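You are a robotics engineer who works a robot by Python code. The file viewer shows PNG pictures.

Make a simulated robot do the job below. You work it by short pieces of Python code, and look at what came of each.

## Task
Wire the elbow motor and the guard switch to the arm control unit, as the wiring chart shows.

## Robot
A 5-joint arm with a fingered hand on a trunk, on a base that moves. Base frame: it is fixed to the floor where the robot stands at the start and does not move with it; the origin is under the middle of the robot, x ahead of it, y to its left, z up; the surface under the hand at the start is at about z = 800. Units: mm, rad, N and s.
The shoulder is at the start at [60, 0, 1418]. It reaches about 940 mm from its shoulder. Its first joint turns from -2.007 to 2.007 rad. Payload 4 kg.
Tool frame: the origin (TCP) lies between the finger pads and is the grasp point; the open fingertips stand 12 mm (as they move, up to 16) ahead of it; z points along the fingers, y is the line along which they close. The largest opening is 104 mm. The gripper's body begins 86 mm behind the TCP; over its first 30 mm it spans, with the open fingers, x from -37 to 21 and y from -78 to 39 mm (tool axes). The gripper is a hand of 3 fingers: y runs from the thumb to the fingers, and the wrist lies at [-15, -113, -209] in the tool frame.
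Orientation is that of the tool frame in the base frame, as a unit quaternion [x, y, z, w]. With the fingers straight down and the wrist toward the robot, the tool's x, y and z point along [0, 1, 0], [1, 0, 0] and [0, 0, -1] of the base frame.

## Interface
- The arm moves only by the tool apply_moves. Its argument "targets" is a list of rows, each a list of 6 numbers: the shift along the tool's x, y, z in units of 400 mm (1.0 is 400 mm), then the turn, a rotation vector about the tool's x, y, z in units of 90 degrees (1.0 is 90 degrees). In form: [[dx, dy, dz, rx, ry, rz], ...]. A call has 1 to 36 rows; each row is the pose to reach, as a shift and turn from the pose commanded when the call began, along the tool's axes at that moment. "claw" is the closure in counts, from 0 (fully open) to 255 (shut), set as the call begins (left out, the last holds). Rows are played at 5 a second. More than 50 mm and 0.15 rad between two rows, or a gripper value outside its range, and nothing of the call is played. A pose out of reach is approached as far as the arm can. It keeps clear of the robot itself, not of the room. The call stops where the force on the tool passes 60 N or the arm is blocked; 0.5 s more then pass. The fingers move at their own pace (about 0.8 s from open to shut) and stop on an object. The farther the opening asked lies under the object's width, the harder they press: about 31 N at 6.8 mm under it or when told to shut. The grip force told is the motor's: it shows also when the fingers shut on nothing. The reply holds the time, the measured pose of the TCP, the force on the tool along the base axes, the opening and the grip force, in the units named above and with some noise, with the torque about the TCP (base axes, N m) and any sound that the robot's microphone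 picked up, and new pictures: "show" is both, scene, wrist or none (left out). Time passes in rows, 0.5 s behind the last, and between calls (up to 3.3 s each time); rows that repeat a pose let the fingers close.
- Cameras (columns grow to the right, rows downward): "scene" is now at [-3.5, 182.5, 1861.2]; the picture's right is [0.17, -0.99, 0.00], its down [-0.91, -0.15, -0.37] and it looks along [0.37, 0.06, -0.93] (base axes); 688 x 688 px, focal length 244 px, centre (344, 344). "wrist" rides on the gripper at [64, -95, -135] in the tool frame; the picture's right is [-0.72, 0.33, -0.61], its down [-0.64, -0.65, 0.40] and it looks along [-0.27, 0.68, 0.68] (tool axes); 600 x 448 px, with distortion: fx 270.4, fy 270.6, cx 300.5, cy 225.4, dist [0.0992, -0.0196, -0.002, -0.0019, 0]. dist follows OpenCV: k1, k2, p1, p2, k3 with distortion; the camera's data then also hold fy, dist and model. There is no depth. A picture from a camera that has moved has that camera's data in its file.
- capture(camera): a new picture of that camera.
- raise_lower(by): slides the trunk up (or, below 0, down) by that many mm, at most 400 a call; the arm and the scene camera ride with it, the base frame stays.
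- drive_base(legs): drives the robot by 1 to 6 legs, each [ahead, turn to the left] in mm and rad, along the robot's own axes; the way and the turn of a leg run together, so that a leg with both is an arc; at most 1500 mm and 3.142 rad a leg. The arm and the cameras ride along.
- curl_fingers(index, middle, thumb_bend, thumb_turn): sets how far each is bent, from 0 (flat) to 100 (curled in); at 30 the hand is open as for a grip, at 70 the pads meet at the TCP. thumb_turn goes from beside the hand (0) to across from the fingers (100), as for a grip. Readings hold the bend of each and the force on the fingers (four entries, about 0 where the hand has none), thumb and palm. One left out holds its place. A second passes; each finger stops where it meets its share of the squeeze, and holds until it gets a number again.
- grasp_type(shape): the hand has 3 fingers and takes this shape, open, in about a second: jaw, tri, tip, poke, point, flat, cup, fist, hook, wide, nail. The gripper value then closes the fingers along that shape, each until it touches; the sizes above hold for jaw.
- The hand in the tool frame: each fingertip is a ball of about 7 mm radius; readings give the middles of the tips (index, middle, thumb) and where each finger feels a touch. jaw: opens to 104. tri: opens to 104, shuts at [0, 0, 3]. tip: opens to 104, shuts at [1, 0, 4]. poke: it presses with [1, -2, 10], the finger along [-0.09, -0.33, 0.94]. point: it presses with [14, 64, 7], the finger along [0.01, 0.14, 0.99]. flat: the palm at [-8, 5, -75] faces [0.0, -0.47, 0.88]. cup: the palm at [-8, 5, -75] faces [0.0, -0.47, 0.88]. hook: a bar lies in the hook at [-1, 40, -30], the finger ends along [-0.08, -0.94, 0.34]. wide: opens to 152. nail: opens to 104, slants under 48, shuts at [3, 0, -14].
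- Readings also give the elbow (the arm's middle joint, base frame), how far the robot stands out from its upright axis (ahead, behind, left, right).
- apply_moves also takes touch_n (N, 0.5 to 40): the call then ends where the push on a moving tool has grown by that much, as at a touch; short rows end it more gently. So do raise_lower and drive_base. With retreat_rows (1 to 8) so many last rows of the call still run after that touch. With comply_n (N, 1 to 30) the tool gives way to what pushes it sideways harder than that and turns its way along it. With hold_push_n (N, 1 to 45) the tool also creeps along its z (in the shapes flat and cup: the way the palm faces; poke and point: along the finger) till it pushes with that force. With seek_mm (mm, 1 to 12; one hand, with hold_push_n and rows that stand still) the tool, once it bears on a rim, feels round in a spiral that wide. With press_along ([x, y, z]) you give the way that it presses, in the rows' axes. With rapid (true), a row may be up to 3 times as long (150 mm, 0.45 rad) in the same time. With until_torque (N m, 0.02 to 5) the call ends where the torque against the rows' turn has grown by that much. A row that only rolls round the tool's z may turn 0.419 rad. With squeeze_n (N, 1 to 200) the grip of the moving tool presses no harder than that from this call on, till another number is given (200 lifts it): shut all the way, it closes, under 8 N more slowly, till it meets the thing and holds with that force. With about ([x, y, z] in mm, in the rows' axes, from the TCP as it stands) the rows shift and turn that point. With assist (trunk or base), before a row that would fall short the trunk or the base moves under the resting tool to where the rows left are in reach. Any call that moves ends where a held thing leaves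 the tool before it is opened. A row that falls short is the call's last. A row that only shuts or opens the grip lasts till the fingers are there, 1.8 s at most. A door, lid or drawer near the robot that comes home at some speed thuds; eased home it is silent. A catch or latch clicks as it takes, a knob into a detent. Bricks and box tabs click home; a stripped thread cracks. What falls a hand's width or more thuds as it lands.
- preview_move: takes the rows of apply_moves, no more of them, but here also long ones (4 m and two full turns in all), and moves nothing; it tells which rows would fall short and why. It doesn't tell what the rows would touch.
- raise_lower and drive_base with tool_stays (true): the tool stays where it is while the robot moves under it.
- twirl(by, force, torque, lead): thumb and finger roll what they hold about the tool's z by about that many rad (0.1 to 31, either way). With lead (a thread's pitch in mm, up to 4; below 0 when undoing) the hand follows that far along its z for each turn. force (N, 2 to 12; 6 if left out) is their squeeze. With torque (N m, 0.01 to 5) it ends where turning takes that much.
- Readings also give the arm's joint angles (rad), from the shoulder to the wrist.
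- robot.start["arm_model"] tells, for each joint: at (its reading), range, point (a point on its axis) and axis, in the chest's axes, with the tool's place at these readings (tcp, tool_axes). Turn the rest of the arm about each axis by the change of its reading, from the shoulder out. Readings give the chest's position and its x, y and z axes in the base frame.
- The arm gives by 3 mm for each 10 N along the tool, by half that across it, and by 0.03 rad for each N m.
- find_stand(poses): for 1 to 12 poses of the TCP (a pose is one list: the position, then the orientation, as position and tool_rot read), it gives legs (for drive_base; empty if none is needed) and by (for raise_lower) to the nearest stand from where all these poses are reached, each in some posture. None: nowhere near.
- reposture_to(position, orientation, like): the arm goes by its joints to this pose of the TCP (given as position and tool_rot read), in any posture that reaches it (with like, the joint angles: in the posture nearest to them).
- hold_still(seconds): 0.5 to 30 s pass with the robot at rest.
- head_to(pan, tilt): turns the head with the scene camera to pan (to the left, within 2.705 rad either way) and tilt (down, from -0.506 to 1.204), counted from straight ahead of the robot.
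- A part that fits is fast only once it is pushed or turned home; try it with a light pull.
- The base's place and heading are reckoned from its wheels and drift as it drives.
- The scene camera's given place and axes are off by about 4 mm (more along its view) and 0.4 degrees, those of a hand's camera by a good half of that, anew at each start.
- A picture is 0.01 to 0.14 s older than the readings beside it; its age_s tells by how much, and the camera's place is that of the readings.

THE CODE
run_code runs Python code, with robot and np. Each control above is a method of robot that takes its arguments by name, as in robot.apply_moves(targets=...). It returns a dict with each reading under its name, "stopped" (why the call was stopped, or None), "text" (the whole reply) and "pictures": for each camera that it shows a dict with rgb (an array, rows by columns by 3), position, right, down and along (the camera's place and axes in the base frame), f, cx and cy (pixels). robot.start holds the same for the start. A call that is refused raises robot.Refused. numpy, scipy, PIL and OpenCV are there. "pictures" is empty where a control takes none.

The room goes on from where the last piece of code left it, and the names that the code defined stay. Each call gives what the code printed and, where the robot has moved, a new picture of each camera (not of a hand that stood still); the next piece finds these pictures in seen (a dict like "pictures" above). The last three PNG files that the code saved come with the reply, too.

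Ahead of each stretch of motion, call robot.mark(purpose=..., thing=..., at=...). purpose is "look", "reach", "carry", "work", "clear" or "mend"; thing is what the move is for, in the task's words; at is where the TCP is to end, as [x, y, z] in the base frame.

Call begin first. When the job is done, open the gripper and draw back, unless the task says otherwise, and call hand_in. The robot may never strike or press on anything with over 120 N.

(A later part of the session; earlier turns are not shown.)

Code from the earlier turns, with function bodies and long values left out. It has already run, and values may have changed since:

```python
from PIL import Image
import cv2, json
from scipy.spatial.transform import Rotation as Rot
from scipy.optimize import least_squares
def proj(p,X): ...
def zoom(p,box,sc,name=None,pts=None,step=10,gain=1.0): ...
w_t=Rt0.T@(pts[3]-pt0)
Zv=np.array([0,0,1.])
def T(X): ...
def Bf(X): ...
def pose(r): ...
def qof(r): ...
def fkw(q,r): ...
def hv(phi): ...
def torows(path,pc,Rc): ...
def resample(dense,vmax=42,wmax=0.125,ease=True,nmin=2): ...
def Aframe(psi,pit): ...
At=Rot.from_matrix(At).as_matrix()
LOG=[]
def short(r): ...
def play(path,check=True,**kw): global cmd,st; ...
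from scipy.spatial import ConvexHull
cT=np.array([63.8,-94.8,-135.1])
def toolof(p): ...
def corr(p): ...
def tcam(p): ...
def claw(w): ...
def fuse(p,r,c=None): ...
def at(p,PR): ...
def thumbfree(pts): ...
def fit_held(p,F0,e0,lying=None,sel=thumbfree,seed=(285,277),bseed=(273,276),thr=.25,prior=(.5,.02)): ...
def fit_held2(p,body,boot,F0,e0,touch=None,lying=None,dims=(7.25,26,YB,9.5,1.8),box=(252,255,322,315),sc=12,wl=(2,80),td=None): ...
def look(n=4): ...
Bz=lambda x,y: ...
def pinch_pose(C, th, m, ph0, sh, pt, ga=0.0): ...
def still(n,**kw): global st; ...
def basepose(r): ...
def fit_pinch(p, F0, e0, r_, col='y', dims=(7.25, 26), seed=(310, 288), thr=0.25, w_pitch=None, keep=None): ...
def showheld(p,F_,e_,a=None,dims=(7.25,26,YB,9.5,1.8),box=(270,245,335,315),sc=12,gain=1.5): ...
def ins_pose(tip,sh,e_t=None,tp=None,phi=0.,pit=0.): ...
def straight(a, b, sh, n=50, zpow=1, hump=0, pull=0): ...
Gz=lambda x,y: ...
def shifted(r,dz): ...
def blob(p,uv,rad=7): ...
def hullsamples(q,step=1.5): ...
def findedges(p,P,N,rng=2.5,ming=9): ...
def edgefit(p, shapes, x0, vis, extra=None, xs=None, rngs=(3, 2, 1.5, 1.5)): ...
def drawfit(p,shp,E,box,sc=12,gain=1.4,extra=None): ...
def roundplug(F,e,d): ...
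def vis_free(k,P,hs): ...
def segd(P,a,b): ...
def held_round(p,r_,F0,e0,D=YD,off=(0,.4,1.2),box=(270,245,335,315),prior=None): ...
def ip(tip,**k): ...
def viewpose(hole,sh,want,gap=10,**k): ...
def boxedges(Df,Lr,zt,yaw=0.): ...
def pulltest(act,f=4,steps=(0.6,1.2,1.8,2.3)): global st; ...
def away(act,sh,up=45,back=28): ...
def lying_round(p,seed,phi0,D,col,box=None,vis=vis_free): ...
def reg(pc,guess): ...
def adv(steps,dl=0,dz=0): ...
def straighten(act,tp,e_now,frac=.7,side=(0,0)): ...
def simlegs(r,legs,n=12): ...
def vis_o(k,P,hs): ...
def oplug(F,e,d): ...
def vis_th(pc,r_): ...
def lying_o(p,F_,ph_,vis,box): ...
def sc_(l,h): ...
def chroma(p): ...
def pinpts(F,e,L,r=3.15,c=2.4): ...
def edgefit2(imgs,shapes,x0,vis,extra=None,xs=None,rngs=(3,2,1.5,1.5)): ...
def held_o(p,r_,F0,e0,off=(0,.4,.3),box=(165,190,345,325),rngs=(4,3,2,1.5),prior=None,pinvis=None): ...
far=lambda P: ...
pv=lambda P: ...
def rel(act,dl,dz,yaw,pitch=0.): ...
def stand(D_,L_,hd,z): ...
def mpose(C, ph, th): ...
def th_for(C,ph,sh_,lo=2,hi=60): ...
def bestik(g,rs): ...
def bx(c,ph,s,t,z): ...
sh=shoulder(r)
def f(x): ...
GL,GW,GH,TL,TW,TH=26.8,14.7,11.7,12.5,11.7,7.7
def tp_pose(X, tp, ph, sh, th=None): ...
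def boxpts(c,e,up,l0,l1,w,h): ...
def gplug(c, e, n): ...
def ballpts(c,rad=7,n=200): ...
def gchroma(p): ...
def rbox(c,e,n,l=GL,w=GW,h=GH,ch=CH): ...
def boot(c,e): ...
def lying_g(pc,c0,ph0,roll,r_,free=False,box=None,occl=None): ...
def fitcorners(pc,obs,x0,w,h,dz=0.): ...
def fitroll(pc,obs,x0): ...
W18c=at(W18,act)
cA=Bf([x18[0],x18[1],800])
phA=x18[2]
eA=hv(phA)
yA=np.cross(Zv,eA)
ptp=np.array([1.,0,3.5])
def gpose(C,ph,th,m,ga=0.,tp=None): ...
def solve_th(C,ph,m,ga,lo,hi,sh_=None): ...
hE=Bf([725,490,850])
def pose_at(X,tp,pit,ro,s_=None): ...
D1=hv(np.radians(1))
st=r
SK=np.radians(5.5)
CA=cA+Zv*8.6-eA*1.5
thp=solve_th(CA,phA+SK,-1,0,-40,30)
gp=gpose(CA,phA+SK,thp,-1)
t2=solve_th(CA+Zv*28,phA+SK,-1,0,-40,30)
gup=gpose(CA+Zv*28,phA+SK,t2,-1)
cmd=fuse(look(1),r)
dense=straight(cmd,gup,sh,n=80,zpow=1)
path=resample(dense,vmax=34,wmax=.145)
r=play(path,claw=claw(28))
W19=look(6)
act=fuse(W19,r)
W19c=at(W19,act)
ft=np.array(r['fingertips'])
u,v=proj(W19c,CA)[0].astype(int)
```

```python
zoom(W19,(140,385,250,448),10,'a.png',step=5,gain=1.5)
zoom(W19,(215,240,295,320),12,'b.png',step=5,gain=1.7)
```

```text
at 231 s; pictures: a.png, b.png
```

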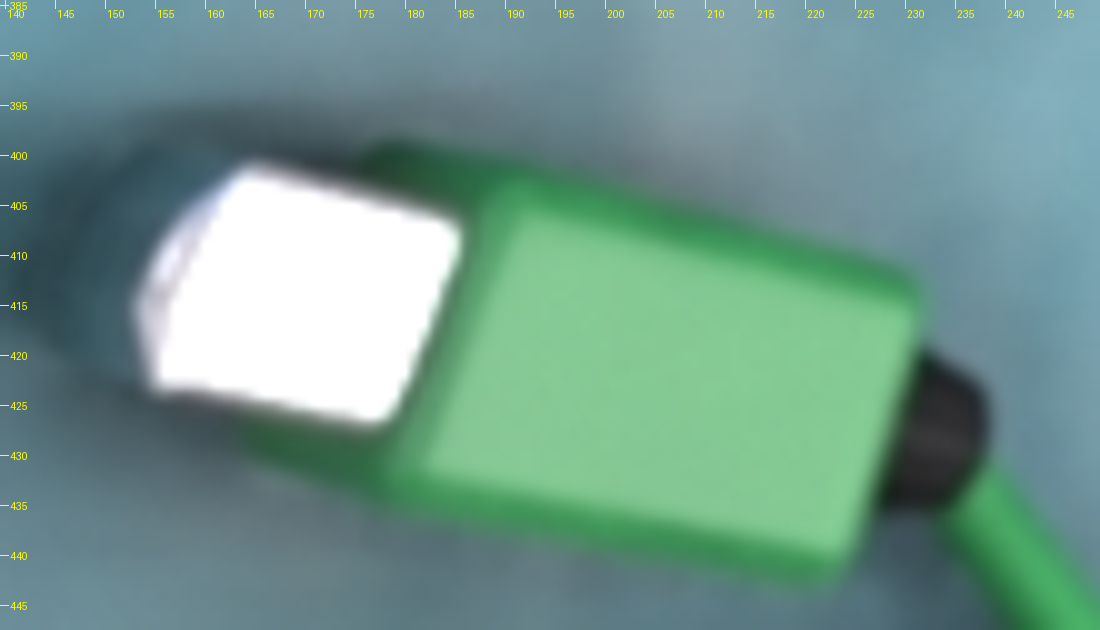

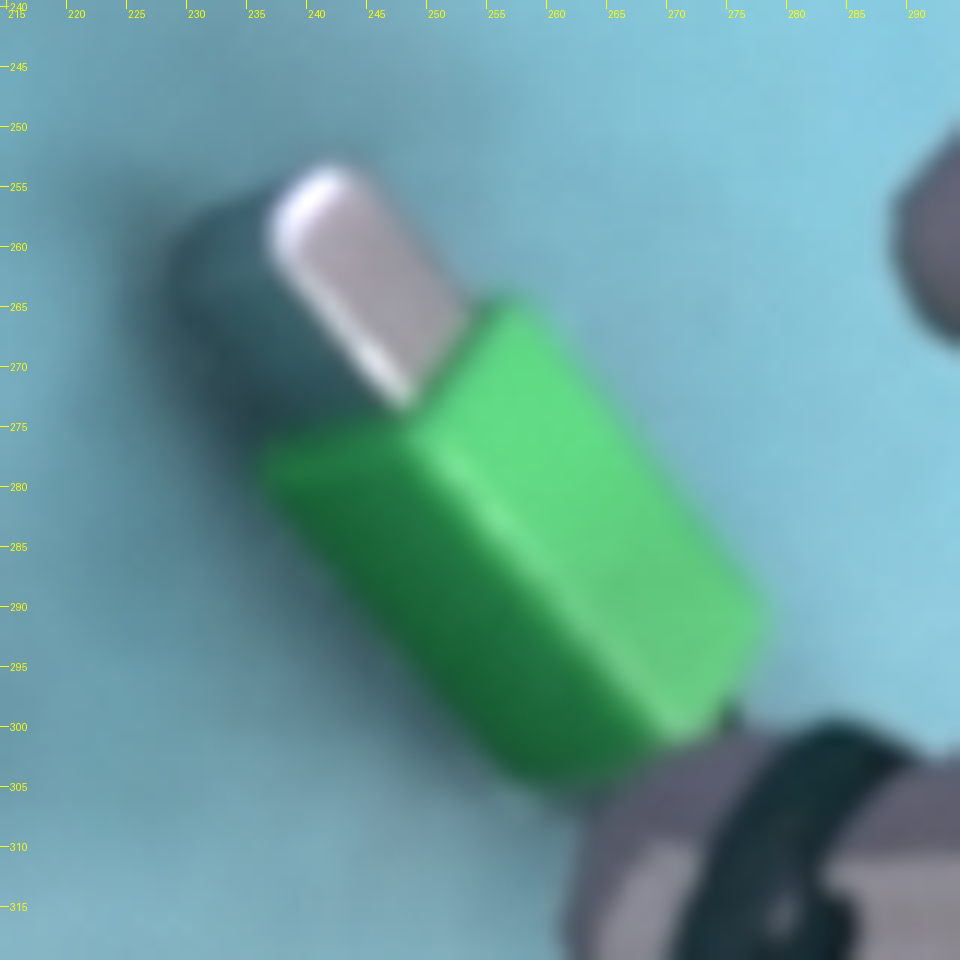

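```python
o18=[((-1,-1,1),(273.3,253.5)),((-1,1,1),(281.3,242)),((1,1,1),(303.3,269.5)),((1,-1,1),(296.2,281.5)),((-1,-1,0),(260.3,257)),((1,-1,0),(282.5,284.7))]
o19=[((1,1,1),(248.3,275)),((1,-1,1),(257,263)),((-1,-1,1),(279.5,290.5)),((-1,1,1),(270.5,303)),((1,1,0),(234.8,278)),((-1,1,0),(258,306.5))]
t18=[((1,1),(310.8,284.3)),((-1,1),(305.5,292.3)),((-1,-1),(293.5,293.2))]
t19=[((1,1),(236,259.5)),((-1,1),(242.5,251.8)),((1,-1),(226.8,262))]
def f(x):
    o=[]
    for pc,ob,tg_,d in ((W18c,o18,t18,x[9:12]),(W19c,o19,t19,np.zeros(3))):
        for (a,b,h),uv in ob: o+=list(proj(pc,d+bx(x[:2],x[2],a*x[3]/2,b*x[4]/2,h*x[5]))[0]-uv)
        for (b,h),uv in tg_: o+=list(proj(pc,d+bx(x[:2],x[2],x[3]/2+x[6],b*x[7]/2,x[5]/2+h*x[8]/2))[0]-uv)
    return o+list(x[9:12]/4)
o=least_squares(f,[337,72,phA,27,11.7,14.7,12.5,7.6,11.7,0,0,0]); print(o.x,np.degrees(o.x[2]),np.round(o.fun,1)); xA=o.x
print([T(a[0]-cmd[0]) for a in (toolof(W19),pose(r),fkw(qof(r),r))])
```

```text
[338.705  75.511  -2.462  27.513  12.23   14.238  12.723   7.752  11.44   -2.244  -2.833  -0.243] -141.0516730747276 [ 0.1 -0.7  0.2 -0.3 -0.4  0.1  0.   0.1 -0.4  0.2 -0.2 -0.1 -1.   0.   0.4 -0.2  1.1  0.9 -0.7  0.3  0.  -0.1 -0.5 -0.1  0.5  0.5 -0.1  0.3 -0.3 -1.3  0.6
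 -0.1  0.5  0.  -0.4  0.5 -0.6 -0.7 -0.1]
[array([1.659, 0.607, 1.576]), array([0.541, 0.818, 0.27 ]), array([2.444, 1.37 , 0.668])]
at 231 s; pictures: none, as the robot has not moved
```

```python
GL,GW,GH,TL,TW,TH=27.3,14.3,12.1,12.7,11.5,7.7
cA=Bf([xA[0],xA[1],800]); phA=xA[2]; eA=hv(phA); yA=np.cross(Zv,eA)
ptp=np.array([0.8,-0.4,3.7])
CA=cA+Zv*8.3-eA*1.8
def grip_at(C,ph,m=-1): return gpose(C,ph,solve_th(C,ph,m,0,-40,50),m)
cmd=act
path=[grip_at(CA+Zv*k,phA+SK) for k in (23,17,11.5,7,3.5,1.3,0)]
robot.mark(purpose='reach',thing='first plug of the green lead',at=list(map(float,path[-1][0])))
r=play(path,check=False,touch_n=2.5)
W20=look(6); act=fuse(W20,r); W20c=at(W20,act); stW20=r
ft=np.array(r['fingertips']); print([T(act[0]+act[1]@t) for t in ft],T(CA))
u,v=proj(W20c,CA)[0].astype(int)
drawfit(W20c,gplug(cA+Zv*GW/2,eA,yA),[],(u-60,v-55,u+60,v+55),8).save('a.png')
```

```text
t 233.6 stop: stopped in row 7: the force on the tool changed by as much as was asked; the commanded pose now lies on the row's line, as far along as the tool got | T [338.588  76.735 813.9  ] F(T) [-0.584  0.423  2.5  ] tq [-0.043 -0.027  0.03 ] | w 26.4 gf 0.0 [0.0, 0.0, 0.0, 0.1, 1.0, 0.0] q [-0.7    0.665  2.47  -0.667 -0.33 ] zc 1130.7
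    fingertips: [[-1.2, 21.0, 4.7], [-9.5, -4.2, -46.9], [0.5, -22.0, 3.7]] / touch: [-, -, [3.7, -26.1, 11.6]] / joints allow a turn about the tool's z of: [0.0, 0.0] / stopped in row 7: the force on the tool changed by as much as was asked; the commanded pose now lies on the row's line, as far along as the tool got
    err to aim (T) [-1.268 -0.224  1.815] rot [ 0.005 -0.001  0.002]
[array([325.78 ,  93.316, 808.951]), array([341.867,  73.576, 861.086]), array([354.581,  61.329, 809.457])] [340.104  76.643 808.3  ]
at 234 s; pictures: scene, wrist, a.png
```

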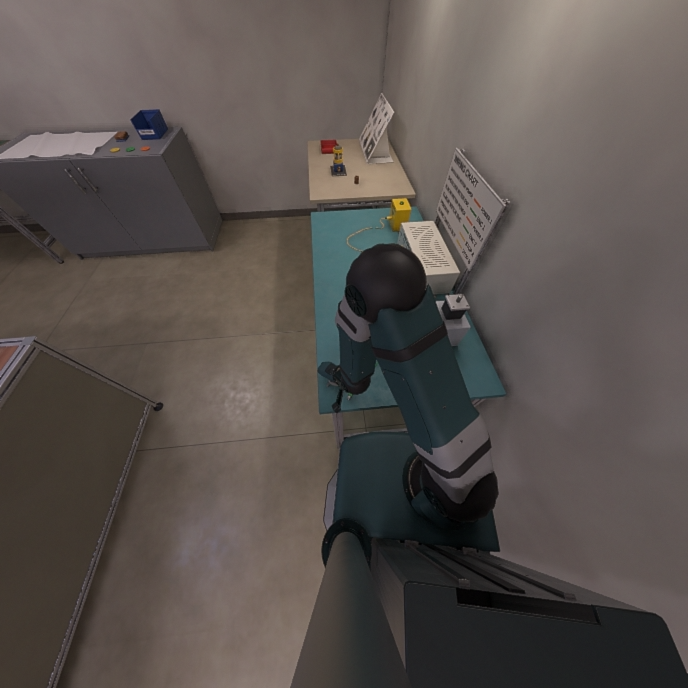

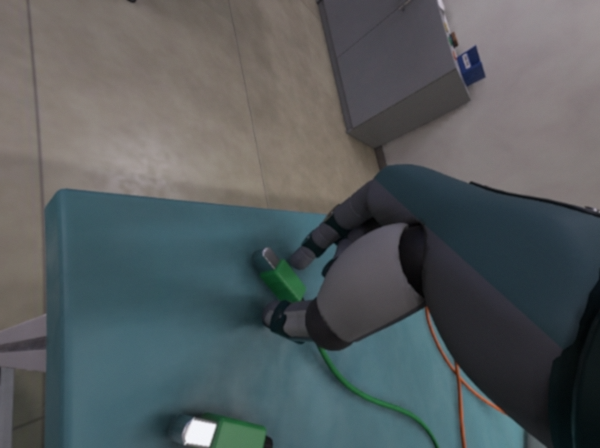

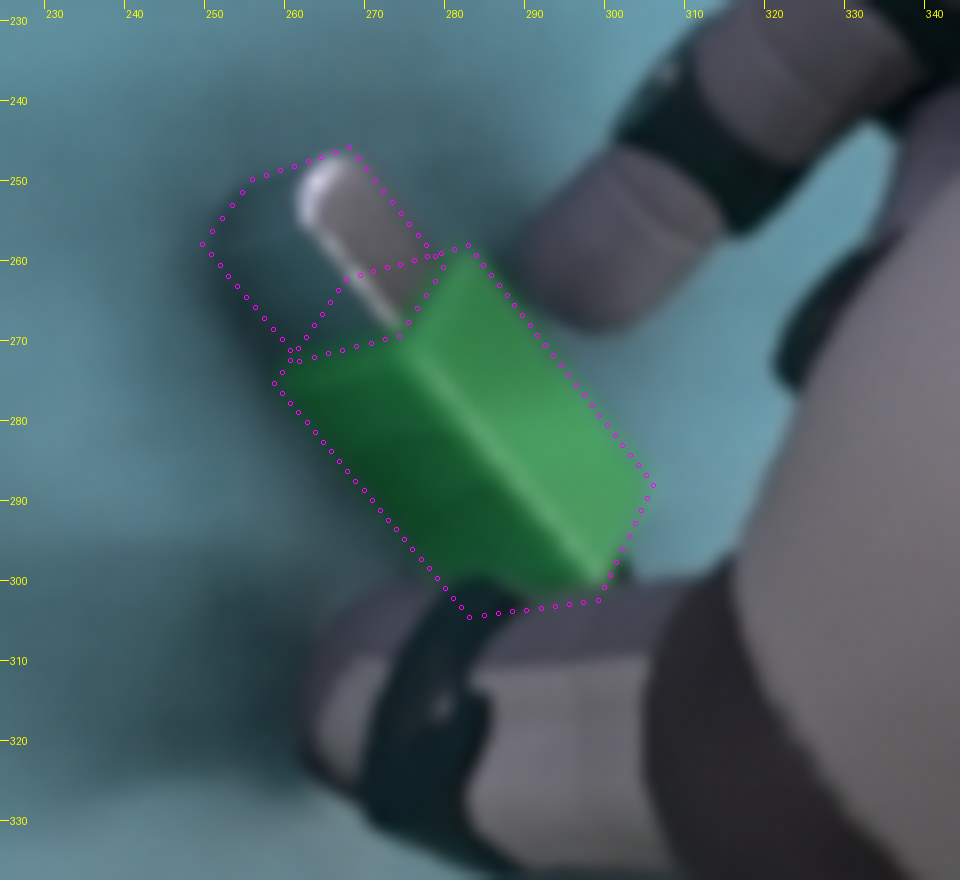

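```python
cmd=act
r=play([(act[0]+Zv*.5,act[1])]*4,check=False,claw=255,squeeze_n=6)
W21=look(6); act=fuse(W21,r); W21c=at(W21,act); stW21=r
ft=np.array(r['fingertips']); print([T(act[0]+act[1]@t) for t in ft],T(CA))
drawfit(W21c,gplug(cA+Zv*GW/2,eA,yA),[],(235,235,325,320),11,gain=1.7).save('a.png')
```

```text
t 235.1 stop: None | T [338.564  76.513 814.2  ] F(T) [ 1.321 -0.682  1.1  ] tq [0.034 0.023 0.01 ] | w 5.6 gf 2.9 [7.8, 0.1, 0.1, 0.1, 5.8, 0.0] q [-0.702  0.665  2.47  -0.668 -0.33 ] zc 1130.8
    mean force: [0.02, 0.21, 1.6] / fingertips: [[1.0, 10.2, 4.3], [-9.1, -4.7, -52.0], [-0.5, -13.3, 3.1]] / touch: [[1.9, 7.0, 7.0], -, [-0.2, -8.3, 3.4]] / joints allow a turn about the tool's z of: [0.0, 0.0]
    err to aim (T) [-0.422 -0.32   0.453] rot [0.001 0.002 0.001]
[array([331.462,  83.796, 809.159]), array([341.   ,  71.925, 866.271]), array([348.82 ,  67.898, 810.534])] [340.104  76.643 808.3  ]
at 235 s; pictures: scene, wrist, a.png
```

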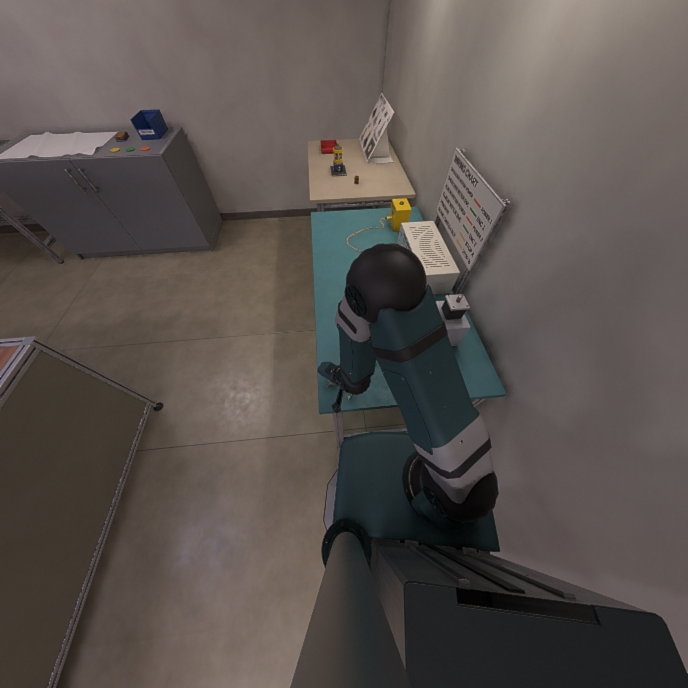

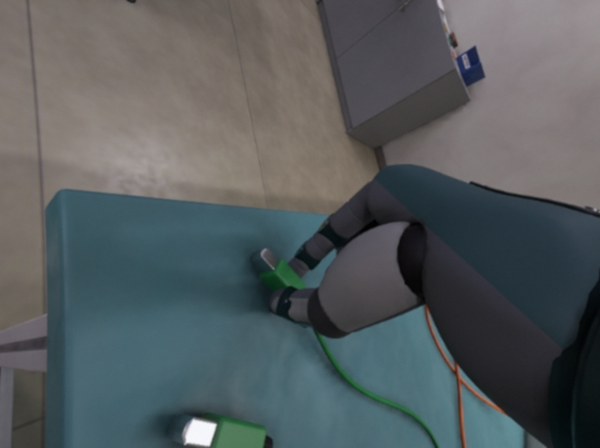

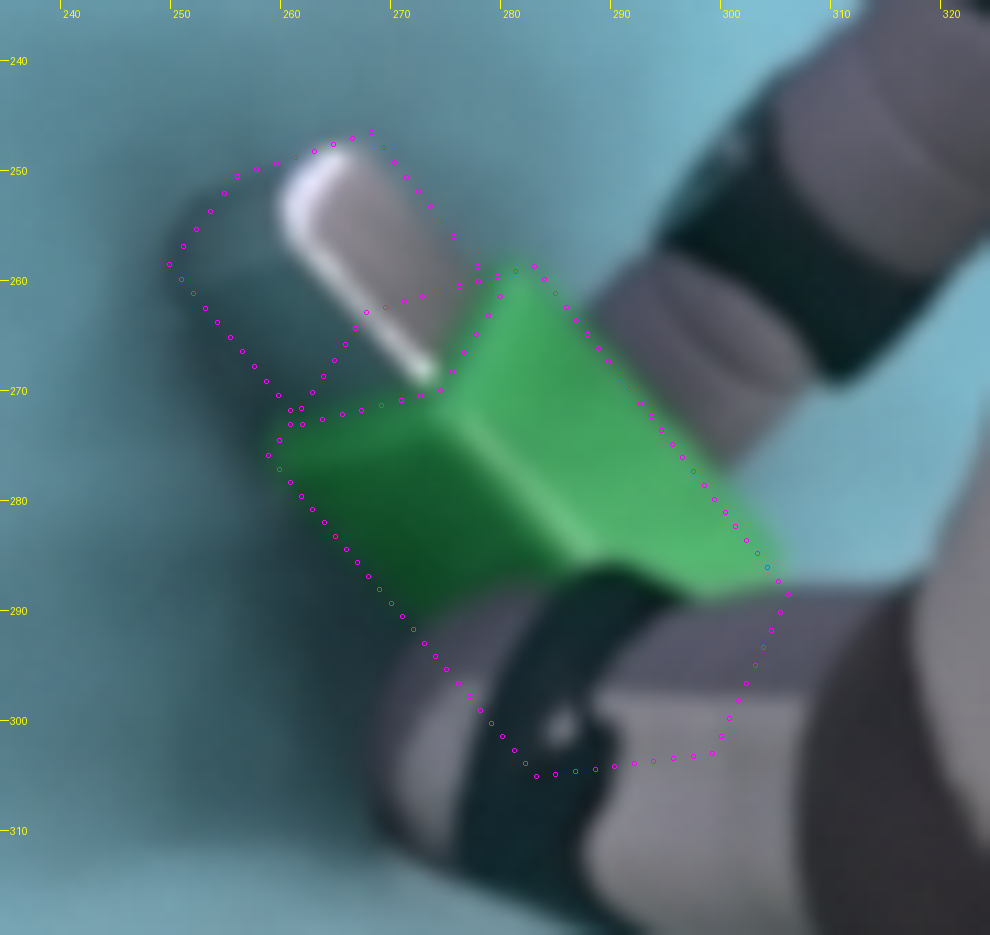

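```python
import itertools
def chbox(l0,l1,w,h,c,cf=None):
    # chamfered box in the plug frame (s along the plug, t narrow way, u wide way)
    P=[]; cf=c if cf is None else cf
    for s,sg,cc in ((l0,-1,c),(l1,1,cf)):
        for a in (-1,1):
            for b in (-1,1):
                P+=[(s,a*(h/2-max(cc,c)),b*(w/2-max(cc,c))),(s-sg*cc,a*h/2,b*(w/2-c)),(s-sg*cc,a*(h/2-c),b*w/2)]
    P=np.array(P); H_=ConvexHull(P); F={}
    for sx,eq in zip(H_.simplices,H_.equations): F.setdefault(tuple(np.round(eq[:3],2)+0.),set()).update(sx)
    return P,[(np.array(k),sorted(v)) for k,v in F.items()]
def mkmodel(d=None):
    gl,gw,gh,tl,tw,th_=d if d is not None else (GL,GW,GH,TL,TW,TH)
    return [chbox(-gl/2,gl/2,gw,gh,.9),chbox(gl/2-.9,gl/2+tl,tw,th_,.8,1.5)]
GM=mkmodel()
def render(pc,c,M,box,keys=None,ss=6,model=None):
    W_,H_=box[2]-box[0],box[3]-box[1]; lab=np.zeros((H_*ss,W_*ss),np.uint8); cam=M.T@(pc['position']-c); model=GM if model is None else model
    order=(0,1) if cam[0]>GL/2 else (1,0)
    for k in order:
        P,F=model[k]; q=(proj(pc,c+P@M.T)-box[:2]+.5)*ss-.5
        for j,(n,ix) in enumerate(F):
            if n@(cam-P[ix[0]])>0 and not (k==1 and n[0]<-.1):
                cv2.fillConvexPoly(lab,cv2.convexHull(np.round(q[ix]*16).astype(np.int32)),1+k*40+j,shift=4)
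    keys=[k for k in np.unique(lab) if (lab==k).sum()>ss*ss*1.5] if keys is None else keys
    A=np.stack([cv2.GaussianBlur(cv2.resize((lab==k).astype(np.float32),(W_,H_),interpolation=cv2.INTER_AREA),(0,0),.75) for k in keys],-1)
    return A,keys
def gfit(pc,un,x0,mask,box,steps,extra=None,it=14,dims=False,show=None):
    img=np.asarray(pc['rgb'],float)[box[1]:box[3],box[0]:box[2]]; x=np.array(x0,float); steps=np.array(steps)
    yy,xx=np.mgrid[box[1]:box[3],box[0]:box[2]]; UV=np.c_[xx.ravel(),yy.ravel()]; m0=mask(UV).reshape(xx.shape)
    mod=lambda x:mkmodel(x[-6:]) if dims else None
    for i in range(it):
        A,keys=render(pc,*un(x),box,model=mod(x)); fg=1-A[...,0]
        m=m0&(cv2.dilate((fg>.5).astype(np.uint8),np.ones((7,7)))>0)
        a,b=(xx[m]-xx[m].mean())/15,(yy[m]-yy[m].mean())/15
        # smooth colours: local bumps for the ground, planes for the large faces
        cen=UV[m.ravel()&(A[...,0].ravel()>.5)]; cs=[cen[0]]
        for c_ in cen:
            if np.min(np.linalg.norm(np.array(cs)-c_,axis=1))>7: cs.append(c_)
        G=np.exp(-((xx[m][:,None]-np.array(cs)[:,0])**2+(yy[m][:,None]-np.array(cs)[:,1])**2)/(2*4.5**2)); G/=G.sum(1,keepdims=True)+1e-9
        big=[j for j in range(1,len(keys)) if A[m][:,j].sum()>45]
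        def res(x):
            B=render(pc,*un(x),box,keys,model=mod(x))[0][m]; X=np.c_[B[:,:1]*G,B[:,1:],B[:,big]*a[:,None],B[:,big]*b[:,None]]
            co=np.linalg.solve(X.T@X+1e-4*np.eye(X.shape[1]),X.T@img[m]); return (X@co-img[m]),X@co
        def f(x):
            d=res(x)[0].ravel()/6; d=np.sign(d)*np.sqrt(2*np.log1p(d*d/2))*.45
            return np.r_[d,extra(x)] if extra else d
        f0=f(x); J=np.stack([(f(x+np.eye(len(x))[j]*steps[j])-f(x-np.eye(len(x))[j]*steps[j]))/2 for j in range(len(x))],1)
        dx=-np.linalg.solve(J.T@J+.02*np.eye(len(x)),J.T@f0); best=min((1.,2.,.4),key=lambda s:(f(x+np.clip(s*dx,-4,4)*steps)**2).sum()); x=x+np.clip(best*dx,-4,4)*steps
        if np.abs(best*dx).max()<.12: break
    sd=np.sqrt(np.diag(np.linalg.inv(J.T@J+1e-6*np.eye(len(x)))))*steps; d,pr=res(x)
    if show:
        o=img.copy(); o[m]=pr; Image.fromarray(np.clip(np.hstack([img,o])*1.6,0,255).astype(np.uint8)).resize((img.shape[1]*16,img.shape[0]*8),Image.BICUBIC).save(show)
    return x,sd,np.sqrt((d**2).mean())
def onside(x):
    e=hv(x[2]); return Bf([x[0],x[1],800+GW/2]),np.array([e,np.cross(Zv,e),Zv]).T
def polymask(polys):
    return lambda UV:np.all([[cv2.pointPolygonTest(np.array(P_,np.float32),(float(u),float(v)),False)<0 for u,v in UV] for P_ in polys],0)
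m20=polymask([[(258,302),(283,296),(320,297),(320,330),(258,330)],[(286,250),(300,235),(320,255),(304,271),(292,270),(286,262)]])
x,sd,rm=gfit(W20c,onside,[338.7,75.5,phA],m20,(240,236,320,312),[.2,.2,.01],show='a.png'); print(x[:2],np.degrees(x[2]),sd,rm); x20=x
m21=polymask([[(264,296),(276,285),(290,283),(300,286),(320,284),(320,330),(264,330)],[(286.5,260),(296,245),(320,265),(304,279)]])
x,sd,rm=gfit(W21c,onside,[338.7,75.5,phA+.05],m21,(240,236,320,312),[.2,.2,.01],show='b.png'); print(x[:2],np.degrees(x[2]),sd,rm); x21=x
```

```text
[337.911  75.185] -140.97171966787417 [0.066 0.075 0.005] 2.9041798665261584
[336.896  75.296] -136.3820162261308 [0.071 0.075 0.005] 3.4497914099761955
at 235 s; pictures: a.png, b.png
```

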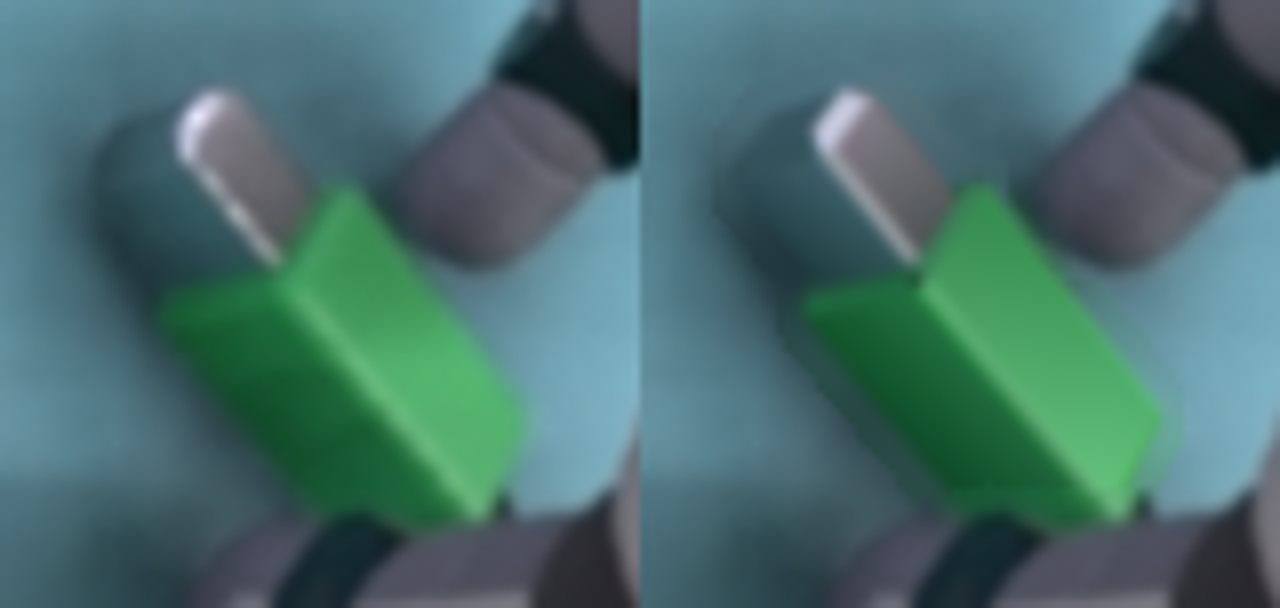

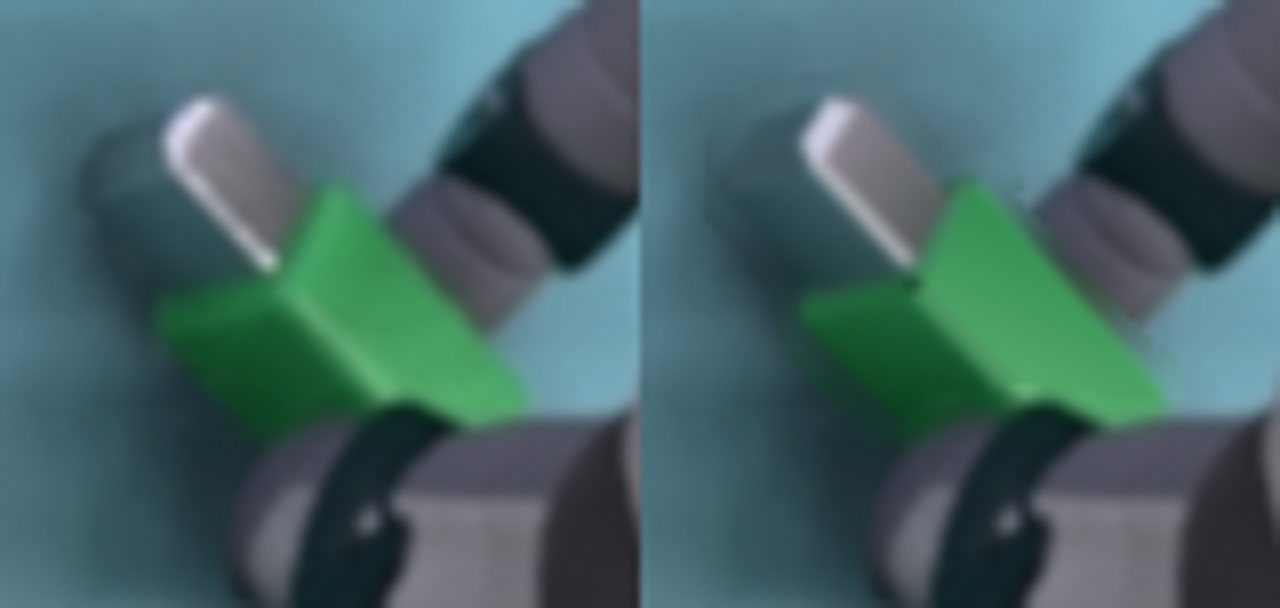

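```python
cmd=act; ptp=np.array([0.3,-1.5,3.7]); Cw=act[0]+act[1]@ptp; print(T(Cw),np.degrees(np.arcsin(act[1][2,0])))
path=[pinch_pose(Cw+Zv*dz,np.radians(t),-1,phA,sh,ptp)[:2] for t,dz in ((-9.5,.1),(-5.5,.2),(-1,.2),(3.5,.1),(7,0),(9,0))]
print(np.degrees(pinch_pose(Cw,np.radians(9),-1,phA,sh,ptp)[2]))
robot.mark(purpose='work',thing='first plug of the green lead (swivel it in the pinch)',at=list(map(float,path[-1][0])))
r=play(path,touch_n=7)
W22=look(6); act=fuse(W22,r); W22c=at(W22,act); stW22=r
zoom(W22,(235,225,325,320),10,'a.png',gain=1.6)
```

```text
[340.071  75.848 809.837] -11.698023492445415
-165.23849971064976
t 236.7 stop: None | T [339.883  79.564 814.3  ] F(T) [0.259 0.737 1.7  ] tq [-0.026  0.012  0.03 ] | w 7.1 gf 3.4 [4.6, 0.0, 0.0, 0.0, 4.0, 0.1] q [-0.646  0.672  2.477 -0.665  0.257] zc 1130.8
    fingertips: [[1.8, 10.3, 4.2], [-9.4, -4.1, -54.3], [-0.4, -12.8, 2.2]] / touch: [[0.8, 5.9, 3.1], -, [-0.6, -6.7, 3.1]] / joints allow a turn about the tool's z of: [0.0, 0.0]
    err to aim (T) [-0.652  2.042  0.856] rot [-0.001 -0.003 -0.002]
at 237 s; pictures: scene, wrist, a.png
```

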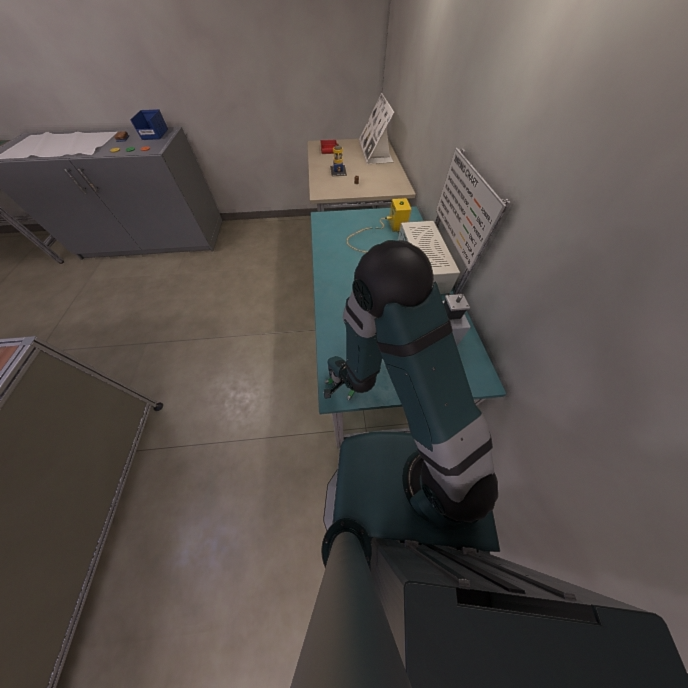

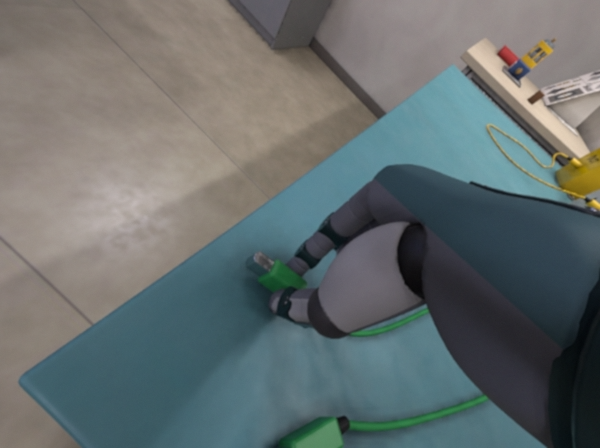

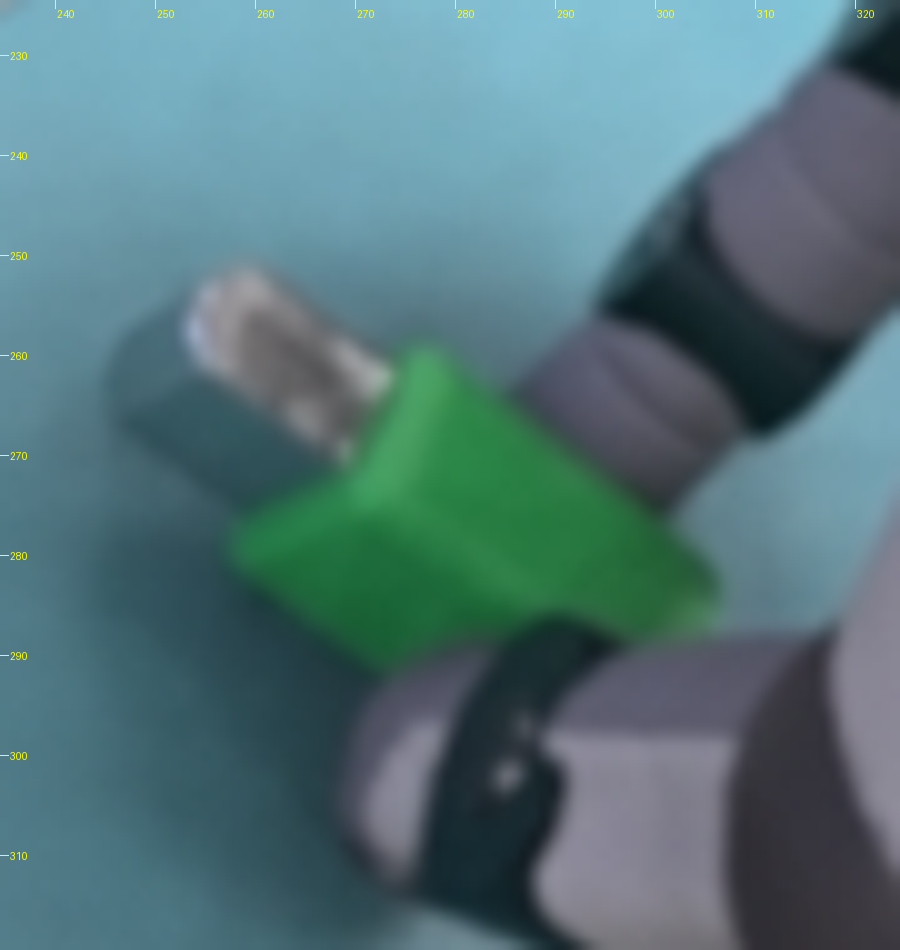

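```python
def inhand(x,m=-1):
    # x: centre (3), lean, skew, roll; columns: along the plug, narrow way, wide way
    M0=np.array([[1,0,0],[0,-1,0],[0,0,-1.]]).T if m==-1 else np.array([[-1,0,0],[0,1,0],[0,0,-1.]]).T
    M=Rot.from_rotvec([0,m*x[3],0]).as_matrix()@M0@Rot.from_rotvec([0,0,m*x[4]]).as_matrix()@Rot.from_rotvec([x[5],0,0]).as_matrix()
    return np.array(x[:3]),M
def tohand(c,M,PR,m=-1):
    ct=PR[1].T@(c-PR[0]); Mt=PR[1].T@M
    o=least_squares(lambda a:(inhand(np.r_[ct,a],m)[1]-Mt).ravel(),[0,0,0]); return np.r_[ct,o.x]
def pinchprior(r_,m=-1,sd=.5,off=None):
    mid=np.array(r_['fingertips'])[[0,2]].mean(0) if off is None else off
    def ex(x):
        c,M=inhand(x,m); return [((mid-c)@M[:,1])/sd]
    return ex
def show(x,sd=None,m=-1):
    c,M=inhand(x,m); print('c',x[:3],'lean %.1f skew %.1f roll %.1f'%tuple(np.degrees(x[3:6])),'tip',c+M[:,0]*(GL/2+TL),'' if sd is None else ('sd',sd[:3],np.degrees(sd[3:6])))
ST=[.2,.2,.2,.012,.012,.015]; BX=(236,236,320,312)
h21=tohand(*onside(x21),W21c['tool']); show(h21)
x,sd,rm=gfit(tcam(W21),inhand,h21,m21,BX,ST,extra=pinchprior(stW21)); show(x,sd); print(rm); h21f=x
mG=polymask([[(264,296),(276,286),(290,283),(300,286),(320,284),(320,330),(264,330)],[(284.5,261),(296,245),(320,265),(304,277)]])
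x,sd,rm=gfit(W22c,onside,[338,77,np.radians(-163)],mG,BX,[.2,.2,.01]); print(x[:2],np.degrees(x[2]),rm); h22=tohand(*onside(x),W22c['tool']); show(h22)
x,sd,rm=gfit(tcam(W22),inhand,h22,mG,BX,ST,extra=pinchprior(stW22),show='a.png'); show(x,sd); print(rm); h22f=x
```

```text
c [3.442 0.321 5.801] lean -11.7 skew 0.9 roll 0.3 tip [29.242  0.74   0.461] 
c [ 3.977 -2.051  2.875] lean -10.5 skew 1.3 roll 4.1 tip [29.877 -1.451 -1.937] ('sd', array([0.169, 0.176, 0.259]), array([0.564, 0.495, 0.557]))
3.129856665432946
[336.039  78.01 ] -161.12848852851982 5.730910735561087
c [2.54  0.106 7.63 ] lean 8.9 skew -4.2 roll -0.1 tip [28.503 -1.838 11.688] 
c [ 2.795 -1.237  6.15 ] lean 11.5 skew -1.2 roll 7.2 tip [28.608 -1.781 11.413] ('sd', array([0.127, 0.222, 0.318]), array([0.845, 0.567, 1.01 ]))
5.380488725900269
at 237 s; pictures: a.png
```

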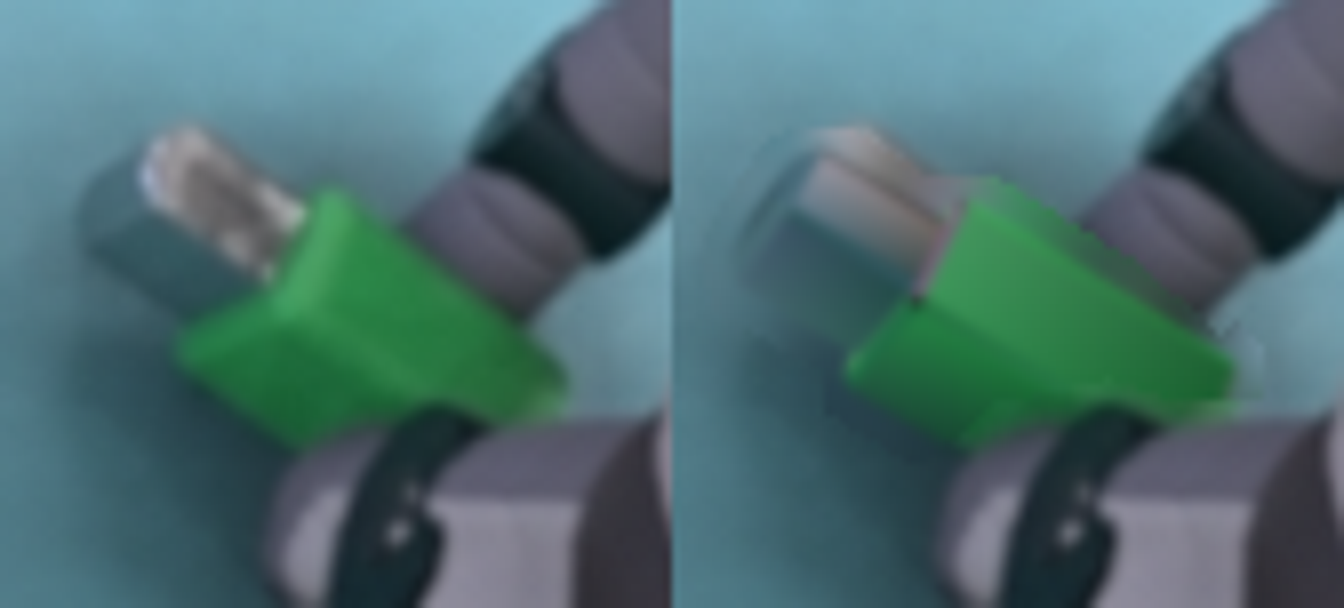

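```python
def cornerfit(pc,obs,x0,r_,m=-1,rollsd=4,skewsd=5):
    pr=pinchprior(r_,m)
    def f(x):
        c,M=inhand(x,m); return np.r_[np.concatenate([(proj(pc,c+M@np.array(k))[0]-uv)/.5 for k,uv in obs]),pr(x),x[5]/np.radians(rollsd),x[4]/np.radians(skewsd)]
    o=least_squares(f,x0); print(np.round(o.fun*.5,1)); return o.x
a_,b_,c_=GL/2,GH/2,GW/2; ta,tb_,tc_=GL/2+TL,TH/2-.4,TW/2-.4
KP=dict(ftn=(a_,b_,c_),ftf=(a_,-b_,c_),fbn=(a_,b_,-c_),rtf=(-a_,-b_,c_),ttn=(ta,tb_,tc_),ttf=(ta,-tb_,tc_),tbn=(ta,tb_,-tc_))
x=cornerfit(tcam(W22),[(KP[k],v) for k,v in dict(ftn=(271.5,274),ftf=(277.5,258),fbn=(256.5,279),rtf=(307.5,282.5),ttn=(253,258),ttf=(258.5,250),tbn=(244.3,263.5)).items()],h22,stW22); show(x)
mG=polymask([[(264,296),(276,286),(290,283),(300,286),(320,284),(320,330),(264,330)],[(283,263),(296,243),(322,263),(303,277.5)]])
x,sd,rm=gfit(tcam(W22),inhand,x,mG,BX,ST,extra=pinchprior(stW22),show='a.png'); show(x,sd); print(rm); h22f=x
c,M=inhand(x); print('axis in the room',T(act[1]@M[:,0]),'wide way',T(act[1]@M[:,2]))
drawfit(tcam(W22),gplug(c,M[:,0],M[:,1]),[],(235,225,325,320),10,gain=1.6).save('b.png')
```

```text
[-1.3 -0.3 -0.2 -0.2  0.2  0.3 -0.  -0.2  1.   0.6  0.2 -0.3  0.1  0.  -0.3 -0.  -0.3]
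c [ 3.913 -1.732  3.542] lean -3.8 skew -3.3 roll -0.0 tip [30.163 -3.241  1.806] 
c [ 4.989 -2.868  1.823] lean -5.5 skew -6.4 roll 4.5 tip [31.052 -5.824 -0.685] ('sd', array([0.196, 0.294, 0.429]), array([0.566, 0.483, 0.76 ]))
4.145482113776395
axis in the room [-0.903 -0.351  0.247] wide way [0.211 0.138 0.968]
at 237 s; pictures: a.png, b.png
```

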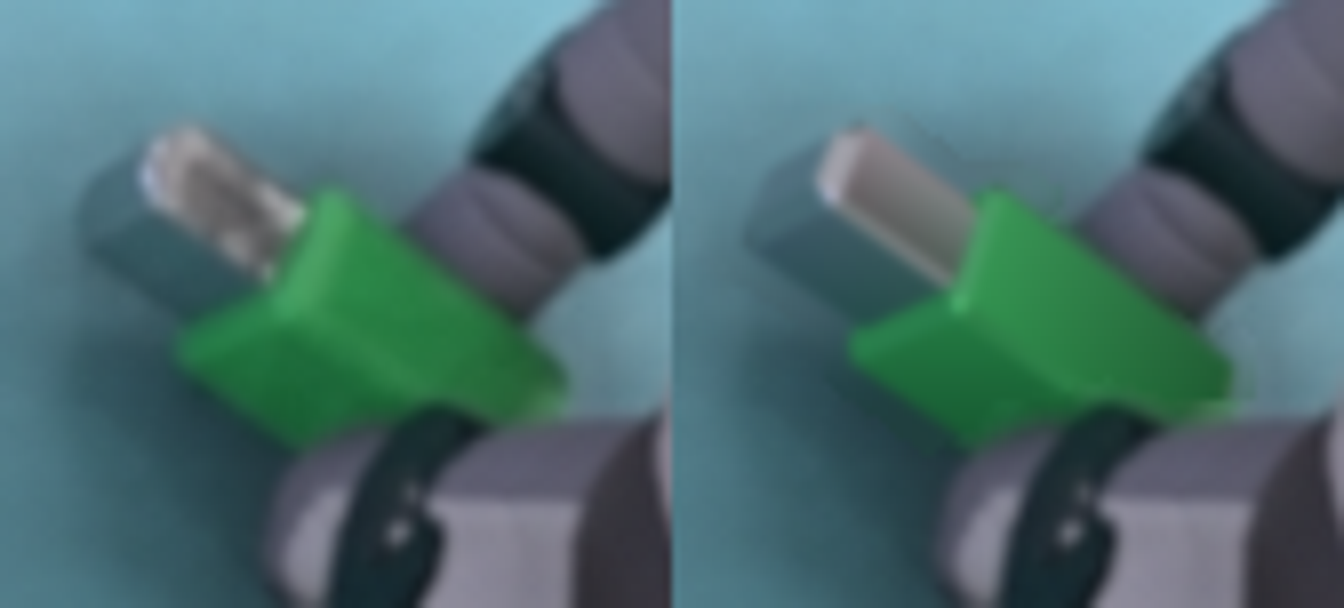

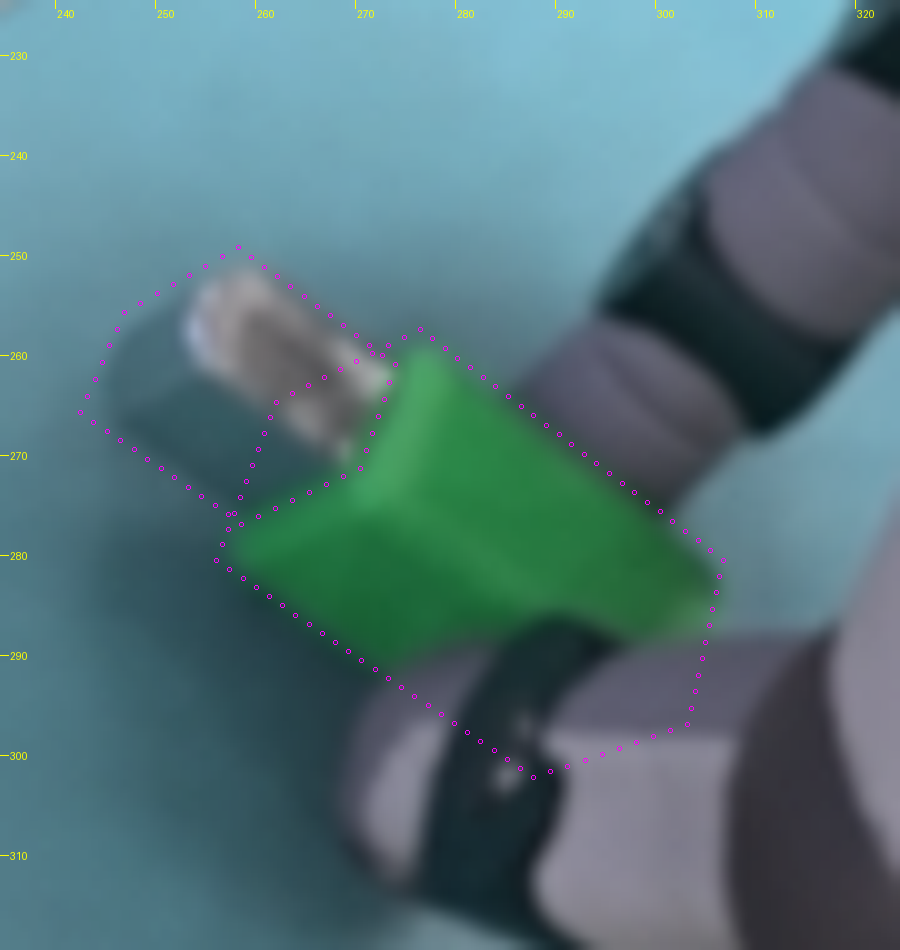

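```python
cmd=act; Cw=act[0]+act[1]@ptp; print(T(Cw))
g=pinch_pose(Cw-Zv*.6,np.radians(8),-1,phA,sh,ptp); print(np.degrees(g[2]))
robot.mark(purpose='mend',thing='first plug of the green lead (pinch it anew)',at=list(map(float,g[0])))
r=play([g[:2]]*2,check=False,claw=claw(19))
W23=look(6); act=fuse(W23,r); W23c=at(W23,act); stW23=r
zoom(W23,(235,225,325,320),10,'a.png',gain=1.6)
```

```text
[339.171  77.177 810.691]
-163.80689125980564
t 237.5 stop: None | T [340.042  77.702 813.6  ] F(T) [-0.854  0.002 -0.4  ] tq [ 0.001  0.054 -0.03 ] | w 19.4 gf 0.2 [0.0, 0.1, 0.0, 0.1, 0.0, 0.0] q [-0.648  0.675  2.477 -0.67   0.23 ] zc 1130.7
    fingertips: [[1.3, 14.5, 3.9], [-9.4, -4.1, -54.3], [0.2, -17.9, 2.4]] / joints allow a turn about the tool's z of: [0.0, 0.0]
    err to aim (T) [ 0.51  -1.141 -0.113] rot [ 0.     0.001 -0.003]
at 237 s; pictures: scene, wrist, a.png
```

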